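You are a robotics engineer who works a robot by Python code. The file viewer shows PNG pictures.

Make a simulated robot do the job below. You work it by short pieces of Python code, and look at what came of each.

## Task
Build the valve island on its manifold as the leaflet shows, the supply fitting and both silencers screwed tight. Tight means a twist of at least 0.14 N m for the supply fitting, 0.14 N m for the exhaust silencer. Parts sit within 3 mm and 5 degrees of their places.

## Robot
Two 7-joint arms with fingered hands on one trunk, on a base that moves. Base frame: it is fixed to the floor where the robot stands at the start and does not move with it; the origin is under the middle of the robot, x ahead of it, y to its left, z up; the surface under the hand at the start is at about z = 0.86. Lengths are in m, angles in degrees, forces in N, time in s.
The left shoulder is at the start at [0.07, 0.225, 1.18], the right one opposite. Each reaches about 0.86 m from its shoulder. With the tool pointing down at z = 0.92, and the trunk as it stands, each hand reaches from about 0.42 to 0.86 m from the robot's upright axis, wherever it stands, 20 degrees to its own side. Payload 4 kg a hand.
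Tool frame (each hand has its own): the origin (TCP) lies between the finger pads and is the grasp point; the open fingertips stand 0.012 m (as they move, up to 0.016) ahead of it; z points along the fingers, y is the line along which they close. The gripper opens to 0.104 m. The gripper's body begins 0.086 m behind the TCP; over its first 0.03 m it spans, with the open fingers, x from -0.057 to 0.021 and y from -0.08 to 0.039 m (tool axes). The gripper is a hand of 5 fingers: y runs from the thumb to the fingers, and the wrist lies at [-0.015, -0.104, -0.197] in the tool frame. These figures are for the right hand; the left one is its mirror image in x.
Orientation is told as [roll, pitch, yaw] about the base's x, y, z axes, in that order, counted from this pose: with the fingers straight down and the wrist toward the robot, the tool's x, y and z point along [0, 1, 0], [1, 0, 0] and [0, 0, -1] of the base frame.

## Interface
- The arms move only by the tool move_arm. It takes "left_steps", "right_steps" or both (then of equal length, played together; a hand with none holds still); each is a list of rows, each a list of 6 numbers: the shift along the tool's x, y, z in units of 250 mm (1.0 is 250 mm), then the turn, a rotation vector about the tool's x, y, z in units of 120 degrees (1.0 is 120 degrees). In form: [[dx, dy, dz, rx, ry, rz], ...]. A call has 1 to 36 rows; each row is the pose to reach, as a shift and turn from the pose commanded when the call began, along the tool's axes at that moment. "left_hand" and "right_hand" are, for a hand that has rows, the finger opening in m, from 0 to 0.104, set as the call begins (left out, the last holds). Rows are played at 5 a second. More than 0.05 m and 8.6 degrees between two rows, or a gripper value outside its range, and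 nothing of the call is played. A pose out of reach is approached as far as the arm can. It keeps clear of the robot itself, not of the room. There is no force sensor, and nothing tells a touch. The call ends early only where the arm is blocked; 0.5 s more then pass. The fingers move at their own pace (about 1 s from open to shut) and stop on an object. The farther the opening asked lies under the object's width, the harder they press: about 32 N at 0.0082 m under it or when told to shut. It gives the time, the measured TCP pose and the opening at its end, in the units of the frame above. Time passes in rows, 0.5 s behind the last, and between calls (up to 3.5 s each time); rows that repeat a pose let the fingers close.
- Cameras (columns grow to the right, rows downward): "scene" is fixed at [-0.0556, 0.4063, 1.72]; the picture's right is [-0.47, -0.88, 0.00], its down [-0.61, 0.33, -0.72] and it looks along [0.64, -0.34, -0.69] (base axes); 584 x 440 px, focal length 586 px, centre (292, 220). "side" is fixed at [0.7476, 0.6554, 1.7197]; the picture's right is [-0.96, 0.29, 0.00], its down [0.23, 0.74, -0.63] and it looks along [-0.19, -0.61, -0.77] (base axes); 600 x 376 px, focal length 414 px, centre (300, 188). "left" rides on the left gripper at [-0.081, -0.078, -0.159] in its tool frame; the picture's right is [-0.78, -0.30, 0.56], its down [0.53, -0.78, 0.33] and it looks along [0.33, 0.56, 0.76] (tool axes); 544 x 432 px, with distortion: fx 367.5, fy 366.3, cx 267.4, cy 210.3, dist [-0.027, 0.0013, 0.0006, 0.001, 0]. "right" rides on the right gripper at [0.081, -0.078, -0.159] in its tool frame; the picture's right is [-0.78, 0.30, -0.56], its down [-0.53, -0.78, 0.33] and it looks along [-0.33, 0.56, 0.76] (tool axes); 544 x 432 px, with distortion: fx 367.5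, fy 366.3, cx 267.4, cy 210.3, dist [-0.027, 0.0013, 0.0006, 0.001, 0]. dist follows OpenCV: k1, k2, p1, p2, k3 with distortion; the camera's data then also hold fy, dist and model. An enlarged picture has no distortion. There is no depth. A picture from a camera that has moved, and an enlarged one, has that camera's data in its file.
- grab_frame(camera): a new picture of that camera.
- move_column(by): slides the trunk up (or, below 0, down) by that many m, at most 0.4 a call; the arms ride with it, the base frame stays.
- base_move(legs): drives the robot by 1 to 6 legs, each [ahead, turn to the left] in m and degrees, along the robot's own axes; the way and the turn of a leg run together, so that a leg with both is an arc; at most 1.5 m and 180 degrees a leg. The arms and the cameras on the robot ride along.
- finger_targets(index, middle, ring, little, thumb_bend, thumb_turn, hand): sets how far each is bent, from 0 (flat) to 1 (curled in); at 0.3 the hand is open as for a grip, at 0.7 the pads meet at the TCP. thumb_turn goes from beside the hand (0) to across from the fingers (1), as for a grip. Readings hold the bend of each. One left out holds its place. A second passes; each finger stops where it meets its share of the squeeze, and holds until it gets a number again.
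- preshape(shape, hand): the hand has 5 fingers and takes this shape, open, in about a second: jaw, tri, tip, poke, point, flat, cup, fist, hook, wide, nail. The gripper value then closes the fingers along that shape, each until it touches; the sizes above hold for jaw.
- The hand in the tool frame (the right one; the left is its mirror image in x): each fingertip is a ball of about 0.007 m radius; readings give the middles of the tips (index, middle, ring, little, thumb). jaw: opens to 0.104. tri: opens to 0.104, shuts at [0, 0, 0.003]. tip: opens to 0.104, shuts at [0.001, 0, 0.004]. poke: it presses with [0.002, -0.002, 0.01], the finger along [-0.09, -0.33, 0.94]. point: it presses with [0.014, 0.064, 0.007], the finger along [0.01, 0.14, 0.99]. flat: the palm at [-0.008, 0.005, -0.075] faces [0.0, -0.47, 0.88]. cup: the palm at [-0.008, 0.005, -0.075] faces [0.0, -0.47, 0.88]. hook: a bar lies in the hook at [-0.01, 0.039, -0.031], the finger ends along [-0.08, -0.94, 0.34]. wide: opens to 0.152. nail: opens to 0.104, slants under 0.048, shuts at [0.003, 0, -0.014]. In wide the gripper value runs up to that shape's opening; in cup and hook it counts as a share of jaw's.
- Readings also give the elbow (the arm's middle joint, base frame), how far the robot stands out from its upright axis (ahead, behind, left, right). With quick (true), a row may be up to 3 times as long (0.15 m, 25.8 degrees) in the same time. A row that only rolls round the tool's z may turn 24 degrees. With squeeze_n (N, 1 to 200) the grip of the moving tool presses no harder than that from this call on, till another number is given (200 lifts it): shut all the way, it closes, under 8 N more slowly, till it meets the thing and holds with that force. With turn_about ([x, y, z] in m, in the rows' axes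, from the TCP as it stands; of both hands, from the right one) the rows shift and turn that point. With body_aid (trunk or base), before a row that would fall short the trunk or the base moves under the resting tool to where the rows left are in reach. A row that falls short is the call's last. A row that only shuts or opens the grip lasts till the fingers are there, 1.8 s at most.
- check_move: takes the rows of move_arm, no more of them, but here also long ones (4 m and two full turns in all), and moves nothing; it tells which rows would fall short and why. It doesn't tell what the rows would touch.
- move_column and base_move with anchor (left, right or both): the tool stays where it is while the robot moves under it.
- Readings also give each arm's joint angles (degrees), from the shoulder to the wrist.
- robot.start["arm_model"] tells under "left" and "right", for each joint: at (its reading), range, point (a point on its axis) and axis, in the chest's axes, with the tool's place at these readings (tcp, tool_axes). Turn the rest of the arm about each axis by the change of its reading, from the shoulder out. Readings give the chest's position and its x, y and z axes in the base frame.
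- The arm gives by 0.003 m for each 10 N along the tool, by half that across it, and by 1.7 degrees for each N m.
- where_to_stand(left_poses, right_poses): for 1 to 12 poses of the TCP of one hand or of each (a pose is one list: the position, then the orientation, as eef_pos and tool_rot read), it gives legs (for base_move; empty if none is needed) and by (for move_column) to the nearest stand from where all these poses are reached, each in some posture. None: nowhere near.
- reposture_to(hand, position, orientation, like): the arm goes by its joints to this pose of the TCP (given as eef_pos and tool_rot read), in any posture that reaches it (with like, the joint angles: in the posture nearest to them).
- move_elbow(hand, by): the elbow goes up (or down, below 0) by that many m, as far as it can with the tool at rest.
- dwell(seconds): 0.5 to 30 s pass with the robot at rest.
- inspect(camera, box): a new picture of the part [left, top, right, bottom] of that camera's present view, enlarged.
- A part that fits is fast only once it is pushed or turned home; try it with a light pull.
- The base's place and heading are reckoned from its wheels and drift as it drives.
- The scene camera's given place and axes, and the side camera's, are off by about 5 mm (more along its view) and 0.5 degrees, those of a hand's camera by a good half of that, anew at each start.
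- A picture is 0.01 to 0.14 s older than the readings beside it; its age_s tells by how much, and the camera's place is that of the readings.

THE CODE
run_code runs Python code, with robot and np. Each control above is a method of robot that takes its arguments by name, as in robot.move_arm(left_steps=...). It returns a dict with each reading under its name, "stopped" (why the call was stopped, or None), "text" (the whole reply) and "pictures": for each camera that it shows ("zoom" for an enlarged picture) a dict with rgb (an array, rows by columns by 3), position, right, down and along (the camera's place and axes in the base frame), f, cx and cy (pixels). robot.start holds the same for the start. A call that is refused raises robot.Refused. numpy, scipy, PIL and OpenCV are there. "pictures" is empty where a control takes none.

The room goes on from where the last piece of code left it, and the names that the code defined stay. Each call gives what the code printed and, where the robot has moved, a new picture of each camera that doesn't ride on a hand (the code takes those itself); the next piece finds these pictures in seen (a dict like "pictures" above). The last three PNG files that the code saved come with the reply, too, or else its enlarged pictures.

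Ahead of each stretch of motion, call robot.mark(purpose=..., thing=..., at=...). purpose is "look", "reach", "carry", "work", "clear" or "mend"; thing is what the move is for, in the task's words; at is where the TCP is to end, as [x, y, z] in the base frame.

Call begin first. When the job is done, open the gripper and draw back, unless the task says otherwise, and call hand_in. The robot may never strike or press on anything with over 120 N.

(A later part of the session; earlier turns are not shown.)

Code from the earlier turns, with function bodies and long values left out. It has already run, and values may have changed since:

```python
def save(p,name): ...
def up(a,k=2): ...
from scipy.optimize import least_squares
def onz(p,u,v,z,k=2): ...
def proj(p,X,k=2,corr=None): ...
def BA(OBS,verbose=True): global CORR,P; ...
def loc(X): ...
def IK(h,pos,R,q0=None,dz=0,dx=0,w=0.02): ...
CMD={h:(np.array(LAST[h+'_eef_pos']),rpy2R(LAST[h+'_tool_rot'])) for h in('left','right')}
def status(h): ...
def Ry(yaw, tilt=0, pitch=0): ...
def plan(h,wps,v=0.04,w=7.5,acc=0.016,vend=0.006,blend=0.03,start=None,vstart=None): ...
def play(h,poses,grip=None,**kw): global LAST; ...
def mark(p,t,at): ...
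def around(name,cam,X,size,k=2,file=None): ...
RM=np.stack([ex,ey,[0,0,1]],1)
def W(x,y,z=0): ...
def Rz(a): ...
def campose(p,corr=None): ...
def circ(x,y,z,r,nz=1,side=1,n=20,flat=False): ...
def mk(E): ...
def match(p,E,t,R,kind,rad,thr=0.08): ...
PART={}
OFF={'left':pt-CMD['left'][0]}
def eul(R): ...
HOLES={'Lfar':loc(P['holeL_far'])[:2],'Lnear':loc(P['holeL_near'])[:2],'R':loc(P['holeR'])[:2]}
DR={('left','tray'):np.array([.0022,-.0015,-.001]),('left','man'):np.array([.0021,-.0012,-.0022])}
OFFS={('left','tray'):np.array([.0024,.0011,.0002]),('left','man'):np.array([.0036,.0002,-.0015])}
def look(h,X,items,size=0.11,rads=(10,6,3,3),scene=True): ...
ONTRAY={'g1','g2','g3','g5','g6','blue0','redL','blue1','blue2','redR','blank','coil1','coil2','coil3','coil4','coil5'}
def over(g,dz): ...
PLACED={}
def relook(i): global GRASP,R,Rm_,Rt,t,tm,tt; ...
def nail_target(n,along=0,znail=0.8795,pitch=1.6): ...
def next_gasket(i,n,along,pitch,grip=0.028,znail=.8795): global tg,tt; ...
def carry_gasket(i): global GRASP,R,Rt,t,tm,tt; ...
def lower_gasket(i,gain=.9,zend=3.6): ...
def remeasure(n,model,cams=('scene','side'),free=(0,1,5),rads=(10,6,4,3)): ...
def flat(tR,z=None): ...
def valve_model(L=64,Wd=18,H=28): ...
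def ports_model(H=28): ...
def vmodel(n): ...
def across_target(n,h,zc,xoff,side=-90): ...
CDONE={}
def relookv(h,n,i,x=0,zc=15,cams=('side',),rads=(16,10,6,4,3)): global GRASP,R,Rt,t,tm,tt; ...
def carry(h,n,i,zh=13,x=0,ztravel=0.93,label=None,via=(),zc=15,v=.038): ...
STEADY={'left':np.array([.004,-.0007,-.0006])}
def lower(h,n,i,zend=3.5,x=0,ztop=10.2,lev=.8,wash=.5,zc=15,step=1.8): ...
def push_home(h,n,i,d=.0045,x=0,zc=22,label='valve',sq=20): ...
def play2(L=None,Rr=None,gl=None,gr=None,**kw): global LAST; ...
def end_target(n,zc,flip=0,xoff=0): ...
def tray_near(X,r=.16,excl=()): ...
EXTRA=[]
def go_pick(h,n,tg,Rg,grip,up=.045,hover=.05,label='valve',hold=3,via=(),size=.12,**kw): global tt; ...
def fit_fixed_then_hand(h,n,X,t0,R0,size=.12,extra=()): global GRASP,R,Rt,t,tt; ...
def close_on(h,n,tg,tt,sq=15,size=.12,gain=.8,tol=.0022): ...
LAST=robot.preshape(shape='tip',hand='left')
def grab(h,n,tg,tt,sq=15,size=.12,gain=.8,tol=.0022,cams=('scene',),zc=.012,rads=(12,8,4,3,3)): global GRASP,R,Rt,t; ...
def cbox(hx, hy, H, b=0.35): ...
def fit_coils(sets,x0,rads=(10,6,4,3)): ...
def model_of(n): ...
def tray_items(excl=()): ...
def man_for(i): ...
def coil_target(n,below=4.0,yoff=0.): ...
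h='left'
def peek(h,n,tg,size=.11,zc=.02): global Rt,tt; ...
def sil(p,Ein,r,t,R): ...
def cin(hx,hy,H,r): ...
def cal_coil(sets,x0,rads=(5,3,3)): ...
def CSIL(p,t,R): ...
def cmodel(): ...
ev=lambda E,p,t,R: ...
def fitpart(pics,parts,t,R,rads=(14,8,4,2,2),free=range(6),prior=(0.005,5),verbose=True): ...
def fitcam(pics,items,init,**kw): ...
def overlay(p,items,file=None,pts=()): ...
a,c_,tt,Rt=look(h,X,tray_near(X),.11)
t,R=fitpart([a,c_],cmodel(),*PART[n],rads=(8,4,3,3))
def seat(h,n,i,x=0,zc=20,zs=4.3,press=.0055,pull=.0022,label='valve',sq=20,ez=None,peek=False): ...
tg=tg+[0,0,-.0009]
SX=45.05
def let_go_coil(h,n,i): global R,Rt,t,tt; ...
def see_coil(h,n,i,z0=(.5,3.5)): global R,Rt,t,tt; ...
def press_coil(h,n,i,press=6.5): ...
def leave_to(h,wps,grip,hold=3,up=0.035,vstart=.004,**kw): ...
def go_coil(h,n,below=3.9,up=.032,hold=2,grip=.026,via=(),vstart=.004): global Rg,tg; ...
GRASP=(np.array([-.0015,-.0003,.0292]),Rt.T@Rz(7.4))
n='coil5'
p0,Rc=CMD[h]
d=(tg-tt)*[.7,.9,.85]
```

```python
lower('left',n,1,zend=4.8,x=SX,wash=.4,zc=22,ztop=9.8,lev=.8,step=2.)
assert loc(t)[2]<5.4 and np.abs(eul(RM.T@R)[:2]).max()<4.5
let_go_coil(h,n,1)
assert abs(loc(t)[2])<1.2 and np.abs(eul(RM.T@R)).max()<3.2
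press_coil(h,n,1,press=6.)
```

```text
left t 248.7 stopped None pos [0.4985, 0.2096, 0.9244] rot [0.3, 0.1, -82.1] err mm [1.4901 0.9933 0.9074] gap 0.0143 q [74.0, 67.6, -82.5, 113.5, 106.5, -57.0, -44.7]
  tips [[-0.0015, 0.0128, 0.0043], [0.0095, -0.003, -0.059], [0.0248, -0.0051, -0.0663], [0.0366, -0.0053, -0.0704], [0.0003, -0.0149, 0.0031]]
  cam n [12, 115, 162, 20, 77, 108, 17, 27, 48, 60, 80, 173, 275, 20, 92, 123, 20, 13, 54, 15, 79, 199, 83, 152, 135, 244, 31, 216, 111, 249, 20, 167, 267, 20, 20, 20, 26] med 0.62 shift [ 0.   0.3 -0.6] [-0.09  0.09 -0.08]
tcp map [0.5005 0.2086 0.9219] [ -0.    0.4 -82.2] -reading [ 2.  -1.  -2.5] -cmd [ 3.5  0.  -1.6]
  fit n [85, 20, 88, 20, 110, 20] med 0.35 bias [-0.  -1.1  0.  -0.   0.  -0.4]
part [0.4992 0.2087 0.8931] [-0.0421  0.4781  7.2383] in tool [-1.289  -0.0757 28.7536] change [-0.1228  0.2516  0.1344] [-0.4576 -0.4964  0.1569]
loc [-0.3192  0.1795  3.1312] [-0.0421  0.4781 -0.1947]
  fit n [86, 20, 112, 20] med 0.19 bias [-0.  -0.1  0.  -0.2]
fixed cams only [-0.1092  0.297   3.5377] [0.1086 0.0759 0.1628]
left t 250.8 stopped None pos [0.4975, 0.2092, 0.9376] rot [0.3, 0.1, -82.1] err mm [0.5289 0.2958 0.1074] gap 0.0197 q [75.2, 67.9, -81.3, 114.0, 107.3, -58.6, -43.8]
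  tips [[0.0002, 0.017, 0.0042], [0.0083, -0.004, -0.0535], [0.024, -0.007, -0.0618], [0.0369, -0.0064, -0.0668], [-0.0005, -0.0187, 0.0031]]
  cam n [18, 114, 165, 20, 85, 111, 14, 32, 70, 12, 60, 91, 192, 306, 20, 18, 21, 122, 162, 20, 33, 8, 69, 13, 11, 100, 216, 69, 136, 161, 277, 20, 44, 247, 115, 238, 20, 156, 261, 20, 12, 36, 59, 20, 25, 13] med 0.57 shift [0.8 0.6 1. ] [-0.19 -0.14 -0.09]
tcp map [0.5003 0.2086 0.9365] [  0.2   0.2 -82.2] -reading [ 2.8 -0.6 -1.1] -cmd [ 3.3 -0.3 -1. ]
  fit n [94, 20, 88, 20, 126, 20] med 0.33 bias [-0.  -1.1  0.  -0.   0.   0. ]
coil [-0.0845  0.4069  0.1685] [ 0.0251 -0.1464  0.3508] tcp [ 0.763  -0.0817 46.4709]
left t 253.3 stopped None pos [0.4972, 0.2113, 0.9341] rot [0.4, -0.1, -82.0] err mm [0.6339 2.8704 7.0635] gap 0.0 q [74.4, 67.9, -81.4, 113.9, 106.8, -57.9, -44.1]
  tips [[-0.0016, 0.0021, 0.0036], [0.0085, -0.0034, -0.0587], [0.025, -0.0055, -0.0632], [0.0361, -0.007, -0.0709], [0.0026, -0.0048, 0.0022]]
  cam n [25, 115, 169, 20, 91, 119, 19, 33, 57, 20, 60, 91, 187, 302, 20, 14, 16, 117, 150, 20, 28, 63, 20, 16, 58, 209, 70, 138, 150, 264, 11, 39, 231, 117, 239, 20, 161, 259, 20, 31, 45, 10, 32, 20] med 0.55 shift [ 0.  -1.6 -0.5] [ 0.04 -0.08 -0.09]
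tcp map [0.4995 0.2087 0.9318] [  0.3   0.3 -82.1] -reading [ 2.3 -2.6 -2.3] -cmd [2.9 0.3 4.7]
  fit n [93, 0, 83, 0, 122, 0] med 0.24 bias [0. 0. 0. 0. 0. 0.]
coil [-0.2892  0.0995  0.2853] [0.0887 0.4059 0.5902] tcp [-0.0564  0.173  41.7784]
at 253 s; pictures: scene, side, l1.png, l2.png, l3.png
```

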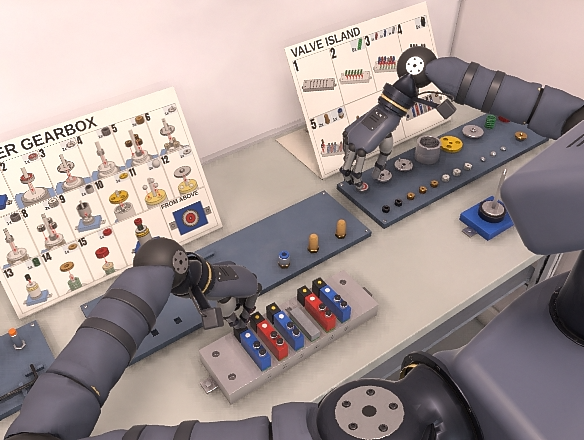

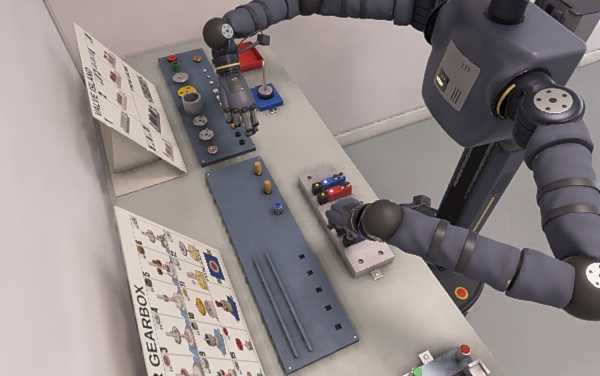

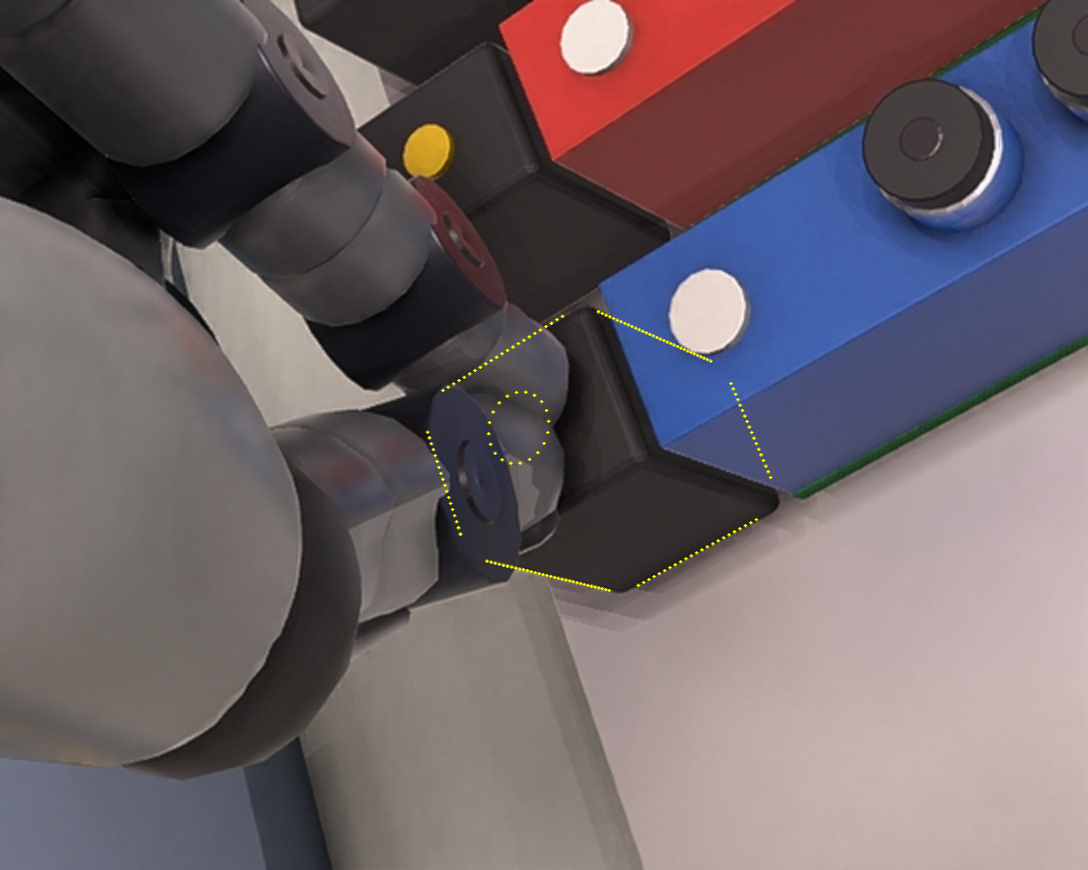

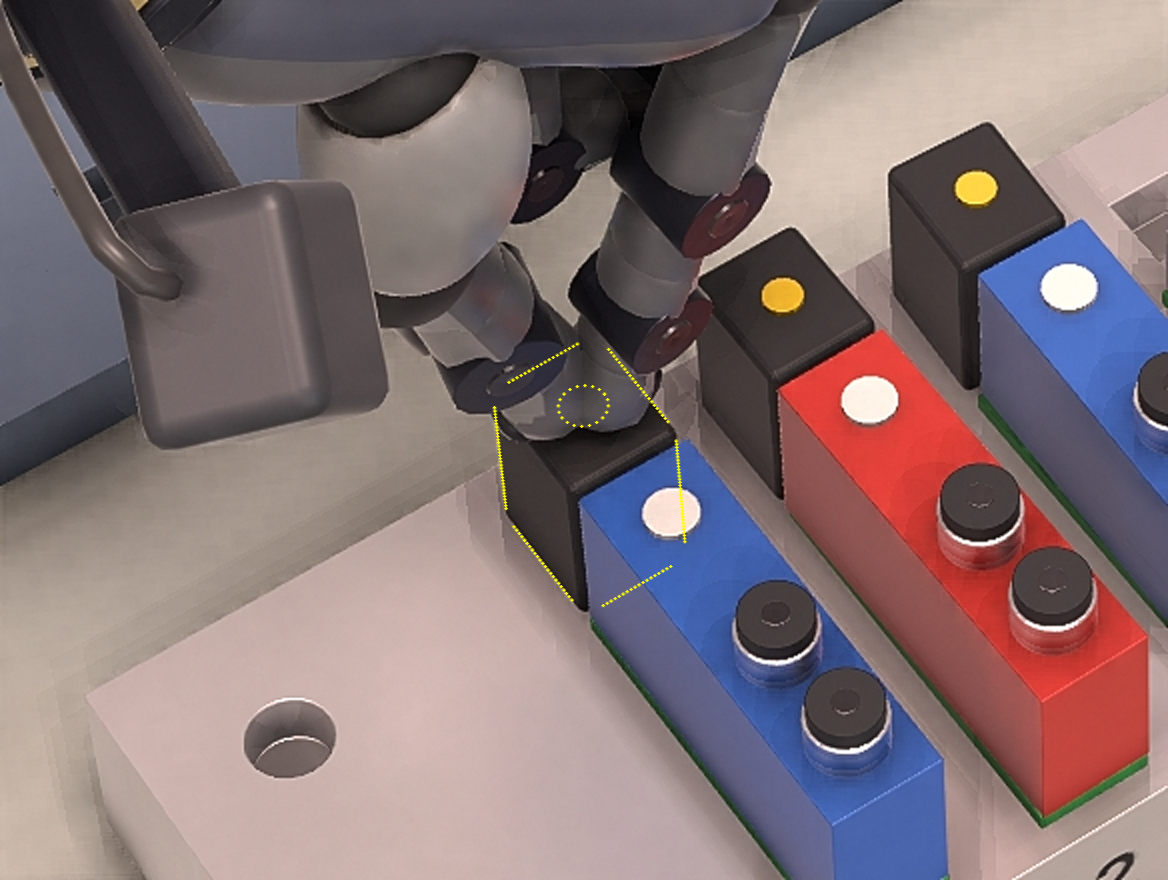

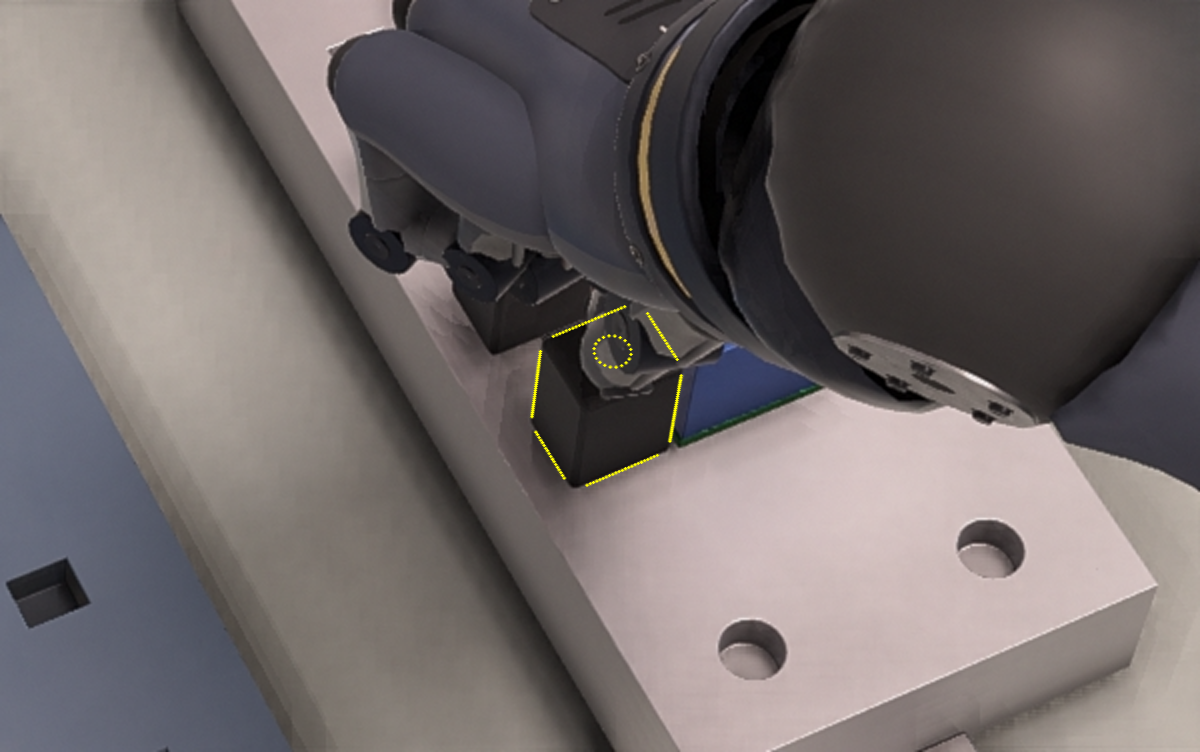

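```python
CDONE[1]=n; PLACED['C1']=flat((t,R))
Xf=P['fit_top']-[0,0,.015]; Xm=(P['fit_top']+P['sil1_top'])/2-[0,0,.017]
m1=around('m1','scene',Xm,.1,file='l1.png'); m2=around('m2','side',Xm,.1,file='l2.png')
b=robot.grab_frame(camera='scene')['pictures']['scene']; save(up(b['rgb']),'l3.png')
print(P['fit_top'],P['sil1_top'],P['sil2_top'])
```

```text
[0.6267 0.0614 0.9029] [ 0.6358 -0.0084  0.9114] [ 0.6447 -0.0773  0.9118]
at 253 s; pictures: l1.png, l2.png, l3.png
```

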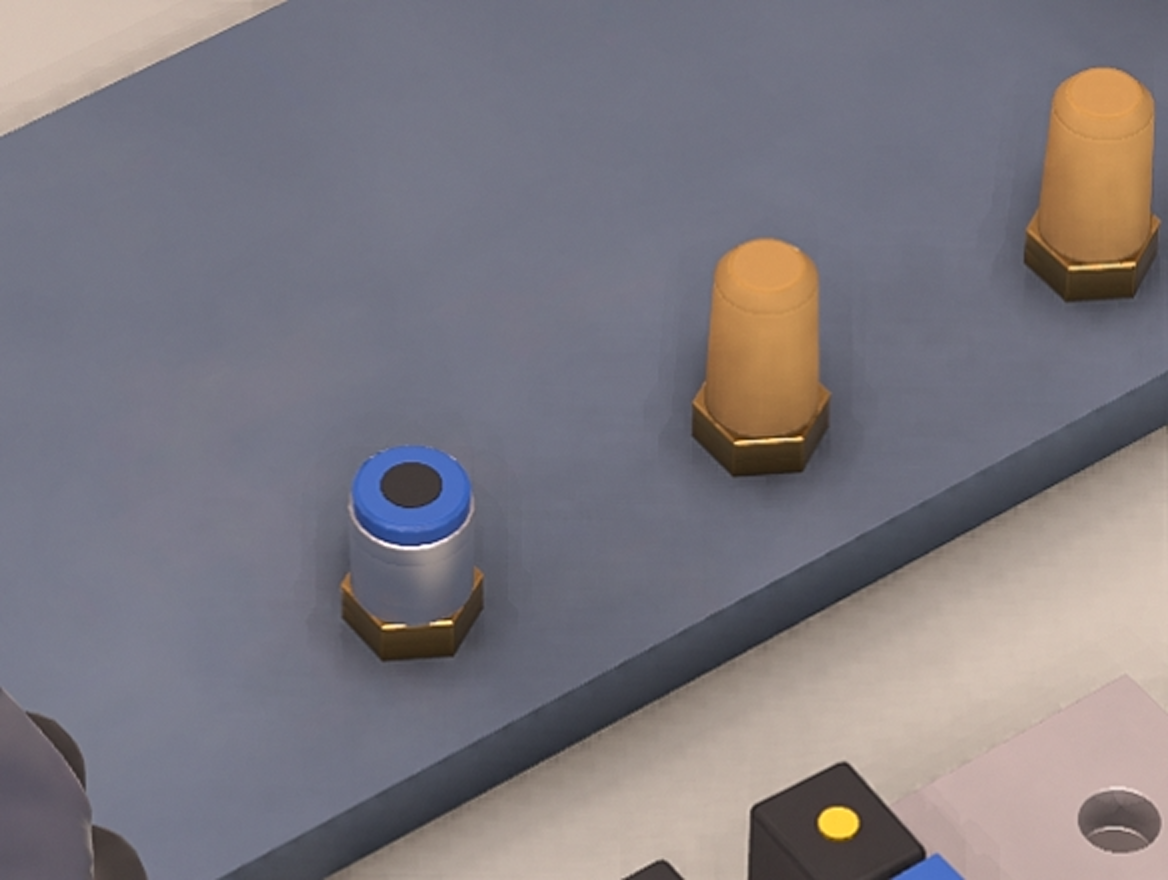

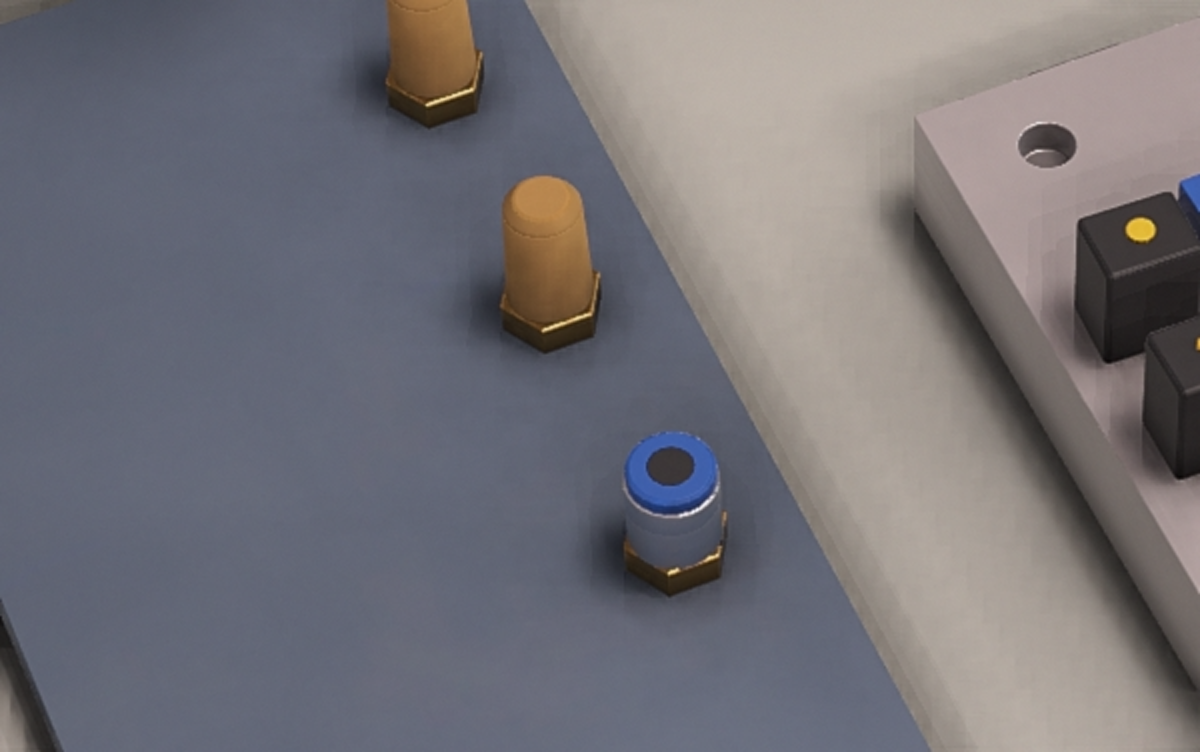

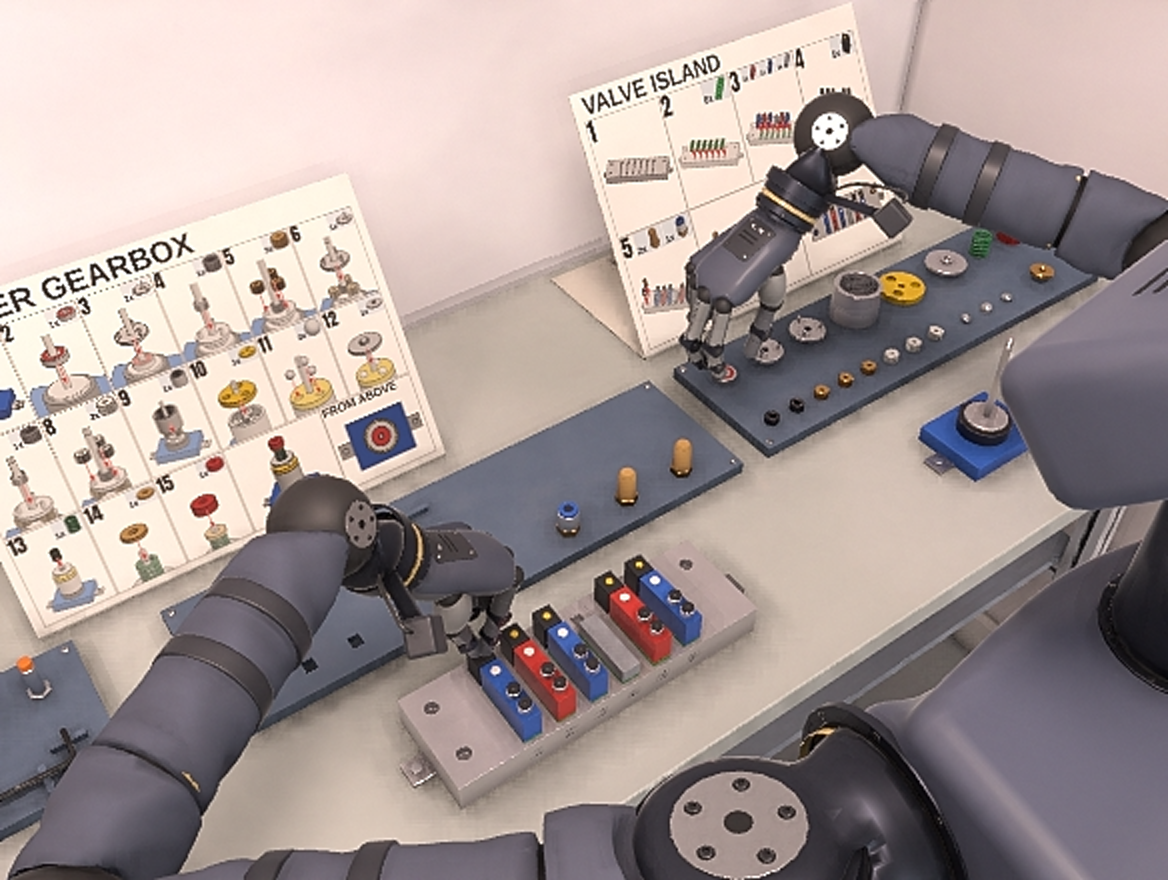

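```python
from scipy.spatial import ConvexHull
from matplotlib.path import Path as MPath
```

```text
Traceback (most recent call last):
  File "code128", line 3, in <module>
    from matplotlib.path import Path as MPath
ModuleNotFoundError: No module named 'matplotlib'
at 253 s; pictures: none, as the robot has not moved
```

```python
from scipy.spatial import ConvexHull
NA=48
def rev_pts(prof):
    a=np.arange(NA)*2*np.pi/NA
    return np.concatenate([np.stack([r*np.cos(a),r*np.sin(a),z+0*a],1) for r,z in prof])/1000
def hex_pts(A,h,z0=0):
    a=np.radians(np.arange(6)*60); r=A/np.sqrt(3)
    return np.concatenate([np.stack([r*np.cos(a),r*np.sin(a),z+0*a],1) for z in (z0,h)])/1000
def shape_pts(kind,d):
    if kind=='fit':   # A,h,rb,zb,rc,zt,rdot
        A,h,rb,zb,rc,zt,rd=d; return rev_pts([(rb,h),(rb,zb-.6),(rb-.6,zb),(rc,zt-1),(rc-1,zt)]),hex_pts(A,h),rev_pts([(rd,zt+.3)])
    A,h,r0,z1,r1,zt,r2=d; return rev_pts([(r0,h),(r1,z1),((r1+r2)/2+.35,(z1+zt)/2+.3),(r2,zt)]),hex_pts(A,h),None
def outline(p,kind,d,t,R,step=.0008):
    """visible outline as weights on the shape's points: (i,j,f), part"""
    B,H,D=shape_pts(kind,d); o,Rc=campose(p); ol=R.T@(o-t)
    w=-ol/np.linalg.norm(ol); e1=np.cross(w,[0,0,1.]); e1/=np.linalg.norm(e1); e2=np.cross(w,e1)
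    im=lambda X:np.stack([(X-ol)@e1,(X-ol)@e2],1)/((X-ol)@w)[:,None]
    hb=ConvexHull(im(B)); hh=ConvexHull(im(H)); ins=lambda hl,X,m:((im(X)@hl.equations[:,:2].T+hl.equations[:,2])<m/np.linalg.norm(ol)).all(1)
    allp=np.concatenate([B,H]); out=[]
    def add(i,j,minn=1):
        L=np.linalg.norm(allp[i]-allp[j]); k=max(minn,int(round(L/step)))
        return [(i,j,(m+.5)/k) for m in range(k)] if L>1e-5 else []
    pos=lambda L:np.array([allp[i]*(1-f)+allp[j]*f for i,j,f in L])
    v=hb.vertices; Lb=sum([add(v[k],v[(k+1)%len(v)]) for k in range(len(v))],[]); Lb=[l for l,q in zip(Lb,ins(hh,pos(Lb),.0004)) if not q]
    v=hh.vertices+len(B); Lh=sum([[l for l in add(v[k],v[(k+1)%len(v)]) if .08<l[2]<.92] for k in range(len(v))],[]); Lh=[l for l,q in zip(Lh,ins(hb,pos(Lh),.0004)) if not q]
    # near top edges of the hexagon
    for k in range(6):
        nrm_=np.array([np.cos(np.radians(60*k+30)),np.sin(np.radians(60*k+30)),0])
        if nrm_@ol/np.linalg.norm(ol[:2])>.35: Lh+=[l for l in add(len(B)+6+k,len(B)+6+(k+1)%6) if .08<l[2]<.92]
    return np.array(Lb),np.array(Lh)
def asE(kind,d,L,ol):
    B,H,D=shape_pts(kind,d); allp=np.concatenate([B,H]); i,j,f=L[:,0].astype(int),L[:,1].astype(int),L[:,2:3]
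    X=allp[i]*(1-f)+allp[j]*f; T_=allp[j]-allp[i]; T_/=np.linalg.norm(T_,axis=1,keepdims=True); v=ol-X; v/=np.linalg.norm(v,axis=1,keepdims=True)
    return np.concatenate([X,T_,v,np.cross(T_,v)],1)
DIM={'fit':[21,7,9.9,26,9.2,30,4.9],'sil':[19.5,7,9,35,8.2,38.5,5.6]}
def cal_screw(kind,sets,d0,poses,rads=(8,5,3,3)):
    x=np.array(list(d0)+list(np.ravel(poses)),float); x0=x.copy(); z0=872.9
    pose=lambda y,j:(np.array([y[7+3*j],y[8+3*j],z0])/1000,Rz(y[9+3*j]))
    for rad in rads:
        M=[]
        for p,js in sets:
            for j in js:
                t0,R0=pose(x,j); ol=R0.T@(campose(p)[0]-t0); L=np.concatenate(outline(p,kind,x[:7],t0,R0))
                fs=[('rgb',lambda y,L=L,ol=ol:asE(kind,y[:7],L,ol))]+([('dark',lambda y:mk(circ(0,0,y[5]+.3,y[6],flat=True)))] if kind=='fit' else [])
                for k_,f in fs:
                    i,q,n_=match(p,f(x),t0,R0,k_,rad,thr=.04); M.append((p,j,f,i,q,n_))
        res=lambda y:np.concatenate([np.sum((proj(p,pose(y,j)[0]+f(y)[i,:3]@pose(y,j)[1].T,1)-q)*n_,1) for p,j,f,i,q,n_ in M if len(i)]+[(y-x0)*.08])
        s=least_squares(res,x,loss='cauchy',f_scale=max(.5,rad/5)); x=s.x
    print(np.round(x,2),np.median(abs(s.fun))); return x,pose
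m3=around('m3','side',(P['sil1_top']+P['sil2_top'])/2-[0,0,.017],.1)
# hexagon corner bearings from the front corners in the scene picture
for nm,c,uv in [('fit',P['fit_top'],(384,659)),('s1',P['sil1_top'],(734,475)),('s2',P['sil2_top'],(1067,301))]:
    q=onz(m1,*uv,.8729)-c; print(nm,np.degrees(np.arctan2(q[1],q[0]))%60,np.hypot(*q[:2]))
xf,fpose=cal_screw('fit',[(m1,[0]),(m2,[0])],DIM['fit'],[[626.7,61.4,7.5]])
xs,spose=cal_screw('sil',[(m1,[0,1]),(m3,[0,1])],DIM['sil'],[[635.8,-8.4,7.5],[644.7,-77.6,7.5]])
DIM={'fit':xf[:7],'sil':xs[:7]}
def smodel(kind):
    def f(p,t,R): return asE(kind,DIM[kind],np.concatenate(outline(p,kind,DIM[kind],t,R)),R.T@(campose(p)[0]-t))
    return [(f,'rgb')]+([(mk(circ(0,0,DIM['fit'][5]+.3,DIM['fit'][6],flat=True)),'dark')] if kind=='fit' else [])
PART['fit']=fpose(xf,0); PART['sil1']=spose(xs,0); PART['sil2']=spose(xs,1); ONTRAY|={'fit','sil1','sil2'}
def model_of(n): return cmodel() if n.startswith('coil') else smodel(n[:3]) if n[:3] in DIM else vmodel(n)
overlay(m1,tray_items(),'l1.png'); overlay(m2,tray_items(),'l2.png');
```

```text
fit 8.73763358990277 0.011115887965195501
s1 7.292835769339121 0.011340361464468623
s2 8.359973890408725 0.011005006914522032
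[ 19.84   7.63   6.48  33.93   9.48  29.75   4.95 626.56  61.39   7.38] 0.24221750593156063
[ 19.88   7.51   9.47  35.61   8.46  39.19   4.89 635.75  -8.08   7.66 644.86 -77.51   7.47] 0.15573684689187442
at 253 s; pictures: l1.png, l2.png
```

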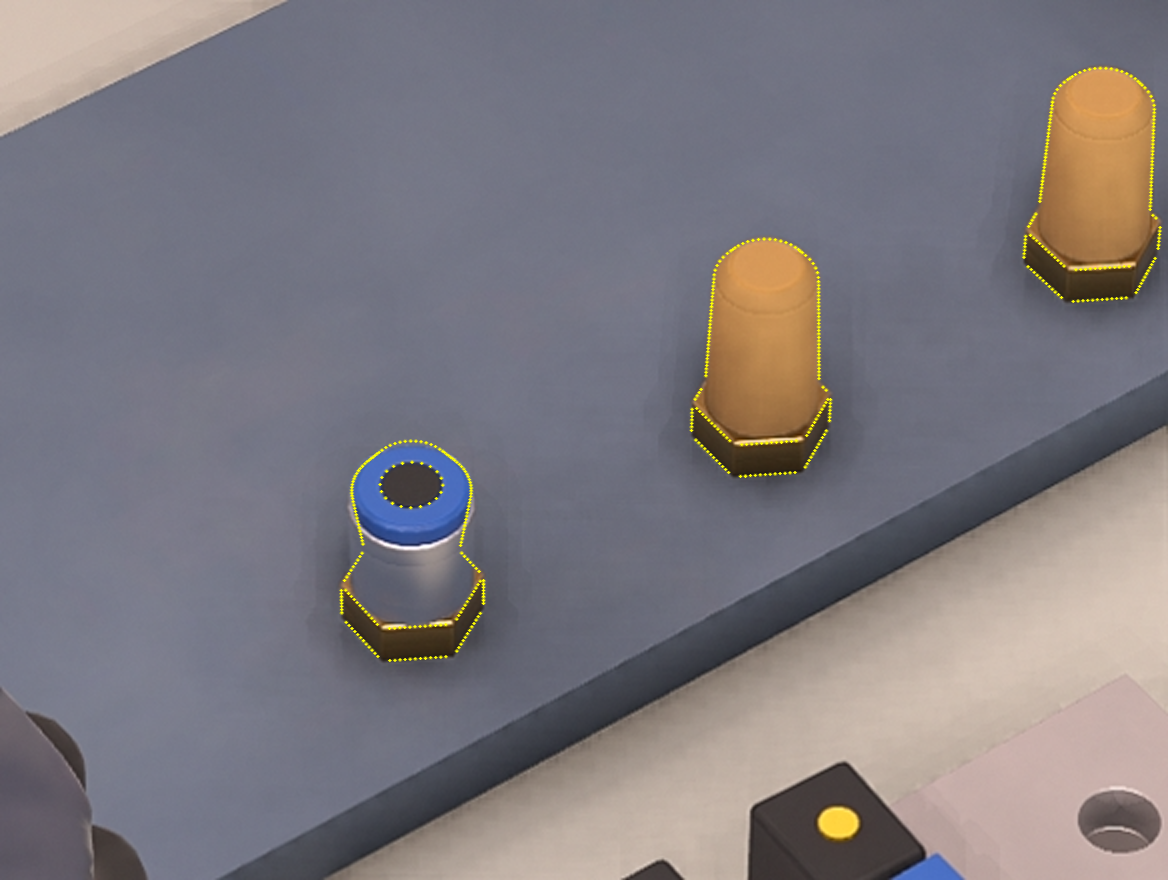

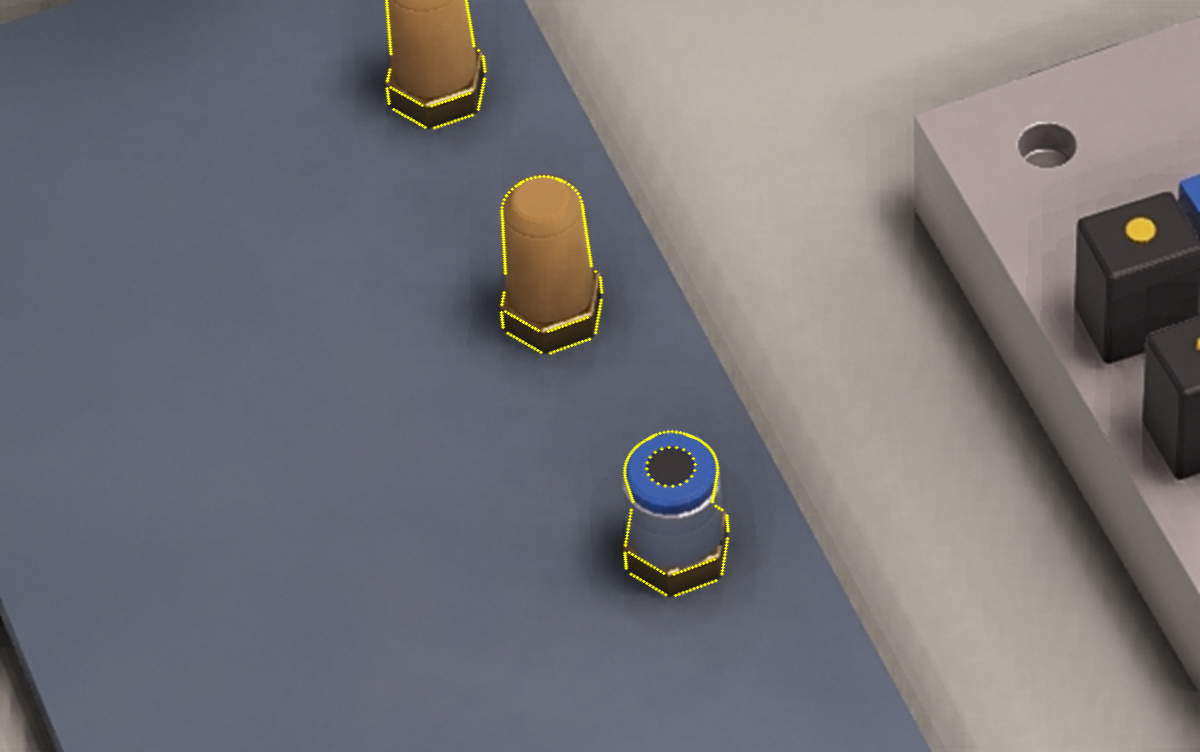

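```python
DIM['fit']=np.array([19.85,7.55,9.85,26.0,9.4,29.75,4.95])
overlay(m1,tray_items(),'l1.png')
qR=LAST['right_joint angles']; qL=LAST['left_joint angles']
def yawscan(hh,X,dx,yaws,dz=0):
    out={}; y0=-80 if hh=='left' else 80
    for sgn in (1,-1):
        q=qL if hh=='left' else qR
        for yw in [y for y in (yaws if sgn>0 else yaws[::-1]) if (y-y0)*sgn>=0]:
            q2,e,mg=IK(hh,np.array(X),Ry(yw),q,dz,dx); out[yw]=int(mg) if e<1 else -1
            if e<1: q=q2
    return ' '.join('%d:%d'%(y,out[y]) for y in yaws)
for dx in (.057,0.,-.05):
    print('base',dx)
    for hh,k in [('left','Lnear'),('left','Lfar'),('right','R')]:
        print(' ',hh,k,yawscan(hh,W(*HOLES[k],30),dx,list(range(-220,121,20)) if hh=='left' else list(range(-120,221,20))))
    for hh,k in [('left','fit'),('left','sil1'),('right','sil2')]:
        print(' ',hh,k,yawscan(hh,PART[k][0]+[0,0,.03],dx,list(range(-140,121,20)) if hh=='left' else list(range(-60,181,20))))
```

```text
base 0.057
  left Lnear -220:12 -200:12 -180:15 -160:19 -140:25 -120:32 -100:27 -80:20 -60:13 -40:6 -20:0 0:-1 20:-1 40:-1 60:4 80:3 100:-1 120:-1
  left Lfar -220:10 -200:10 -180:12 -160:16 -140:22 -120:29 -100:38 -80:31 -60:23 -40:16 -20:10 0:6 20:5 40:8 60:12 80:12 100:0 120:-1
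  right R -120:-1 -100:0 -80:5 -60:16 -40:21 -20:23 0:25 20:23 40:24 60:29 80:37 100:45 120:38 140:29 160:21 180:13 200:8 220:6
  left fit -140:18 -120:29 -100:39 -80:51 -60:51 -40:44 -20:40 0:32 20:28 40:23 60:19 80:15 100:10 120:3
  left sil1 -140:16 -120:29 -100:38 -80:44 -60:46 -40:46 -20:39 0:30 20:27 40:22 60:16 80:10 100:4 120:-1
  right sil2 -60:19 -40:23 -20:29 0:35 20:44 40:48 60:54 80:51 100:38 120:26 140:15 160:3 180:-1
base 0.0
  left Lnear -220:10 -200:10 -180:12 -160:16 -140:22 -120:29 -100:38 -80:32 -60:24 -40:16 -20:10 0:7 20:6 40:9 60:13 80:12 100:0 120:-1
  left Lfar -220:1 -200:7 -180:9 -160:12 -140:18 -120:26 -100:35 -80:44 -60:35 -40:27 -20:21 0:17 20:16 40:19 60:15 80:14 100:7 120:0
  right R -120:0 -100:5 -80:14 -60:18 -40:21 -20:26 0:32 20:34 40:36 60:42 80:50 100:46 120:34 140:24 160:14 180:6 200:1 220:0
  left fit -140:-1 -120:21 -100:34 -80:47 -60:50 -40:51 -20:45 0:37 20:29 40:25 60:19 80:13 100:6 120:-1
  left sil1 -140:-1 -120:-1 -100:27 -80:36 -60:40 -40:41 -20:39 0:36 20:30 40:22 60:14 80:3 100:-1 120:-1
  right sil2 -60:20 -40:24 -20:29 0:38 20:47 40:51 60:49 80:46 100:32 120:-1 140:-1 160:-1 180:-1
base -0.05
  left Lnear -220:2 -200:7 -180:9 -160:13 -140:19 -120:26 -100:35 -80:43 -60:34 -40:26 -20:20 0:16 20:16 40:18 60:15 80:14 100:6 120:0
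  left Lfar -220:-1 -200:4 -180:4 -160:8 -140:14 -120:22 -100:32 -80:45 -60:46 -40:38 -20:31 0:27 20:27 40:23 60:18 80:16 100:14 120:4
  right R -120:0 -100:6 -80:12 -60:17 -40:22 -20:28 0:32 20:41 40:48 60:50 80:48 100:41 120:29 140:17 160:3 180:-1 200:-1 220:-1
  left fit -140:-1 -120:-1 -100:-1 -80:36 -60:42 -40:45 -20:44 0:40 20:31 40:27 60:20 80:8 100:-1 120:-1
  left sil1 -140:-1 -120:-1 -100:-1 -80:23 -60:32 -40:35 -20:33 0:30 20:25 40:16 60:0 80:-1 100:-1 120:-1
  right sil2 -60:21 -40:28 -20:34 0:41 20:44 40:44 60:40 80:29 100:-1 120:-1 140:-1 160:-1 180:-1
at 253 s; pictures: l1.png
```

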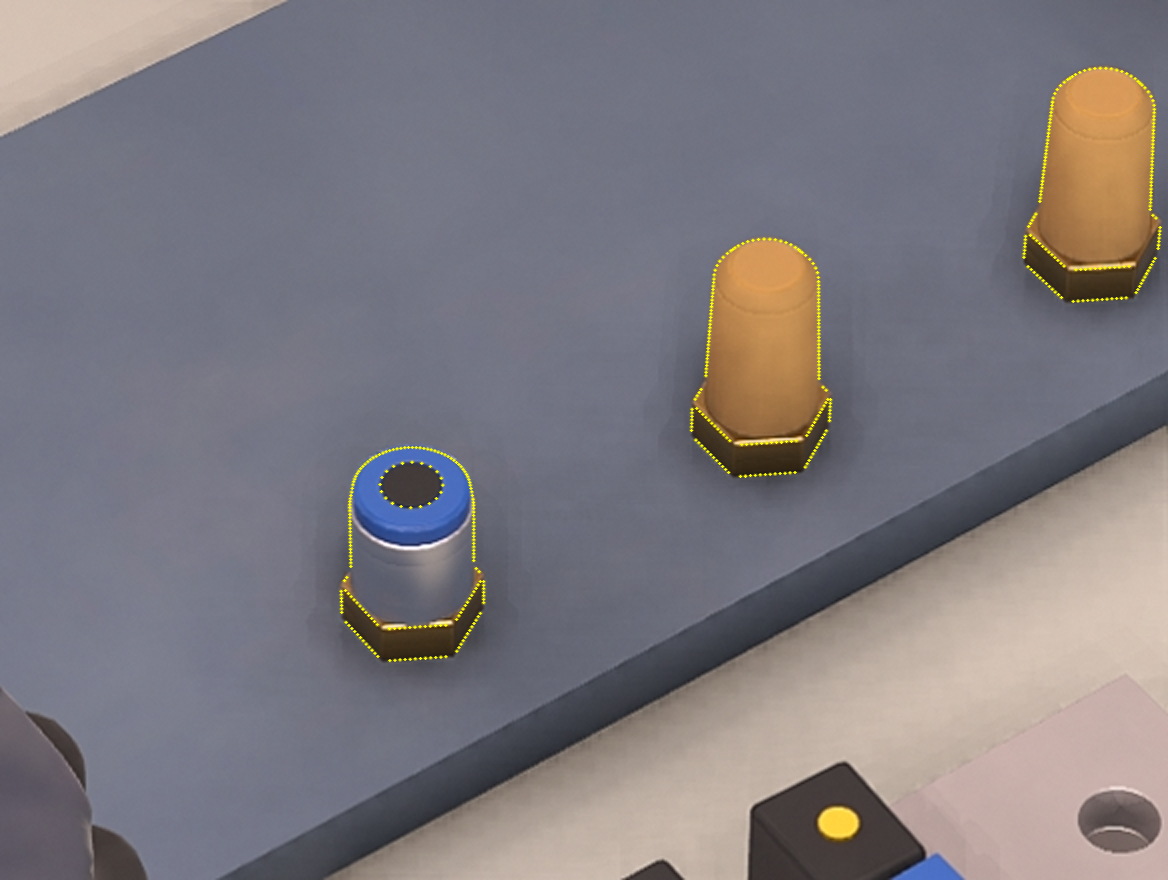

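```python
def screw_target(n,zc,yaw,yc=.001,xc=0.):
    t_,R_=PART[n]; Rg=Ry(yaw); return t_+[0,0,zc]-Rg@np.array([xc,yc,.0035]),Rg
h='right'; n='sil2'; tg,Rg=screw_target(n,.0285,95)
DR['right','tray']=np.array([.0005,-.002,-.0004]); OFFS['right','tray']=np.array([.0015,-.001,-.0005])
mark('reach','exhaust silencer',tg)
p0,Rc=CMD['left']; L=plan('left',[(p0+[0,0,.03],Rc),(np.array([.53,.27,.975]),Ry(-75))],v=.02,vstart=.008,blend=.02)
g=(tg-OFFS[h,'tray'],Rg); Rr=plan(h,[over(g,.05),g],vend=.002,acc=.012); print(len(L),len(Rr))
play2(L,Rr,None,0.032); status(h)
def peek3(h,n,tg,size=.1,zc=.02):
    global tt,Rt
    X=PART[n][0]+[0,0,zc]; its=tray_near(X)+EXTRA; a,c_,tt,Rt=look(h,X,its,size); print('to go',(tg-tt)*1000); s_=around('a_s','side',X,size)
    tp=tt+np.array(LAST[h+'_fingertips'])@Rt.T; B=[(tp[0],.007),(tp[1],.007),(tp[4],.0085)]
    overlay(a,its,'l1.png',B);overlay(c_,its,'l2.png',B);overlay(s_,its,'l3.png',B)
peek3(h,n,tg)
```

```text
6 7
right t 255.1 stopped None pos [0.645, -0.0768, 0.9051] rot [0.1, 0.0, 95.4] err mm [ 1.5498  0.7095 -0.3   ] gap 0.0334 q [78.0, 28.6, -83.5, 69.7, 112.0, -67.1, -62.0]
  tips [[0.009, 0.0228, 0.0038], [-0.0077, 0.0235, 0.0038], [-0.025, -0.0072, -0.0552], [-0.0366, -0.0078, -0.062], [0.0007, -0.0237, 0.0039]]
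  cam n [152, 43, 143, 66, 106] med 0.21 shift [ 0.3 -0.  -0.3] [ 0.03 -0.1   0.07]
tcp map [ 0.6458 -0.0788  0.9044] [-0.  -0.  95.5] -reading [ 0.8 -2.  -0.7] -cmd [ 2.4 -1.3 -1. ]
to go [-0.8904  0.3097  0.5276]
at 255 s; pictures: scene, side, l1.png, l2.png, l3.png
```

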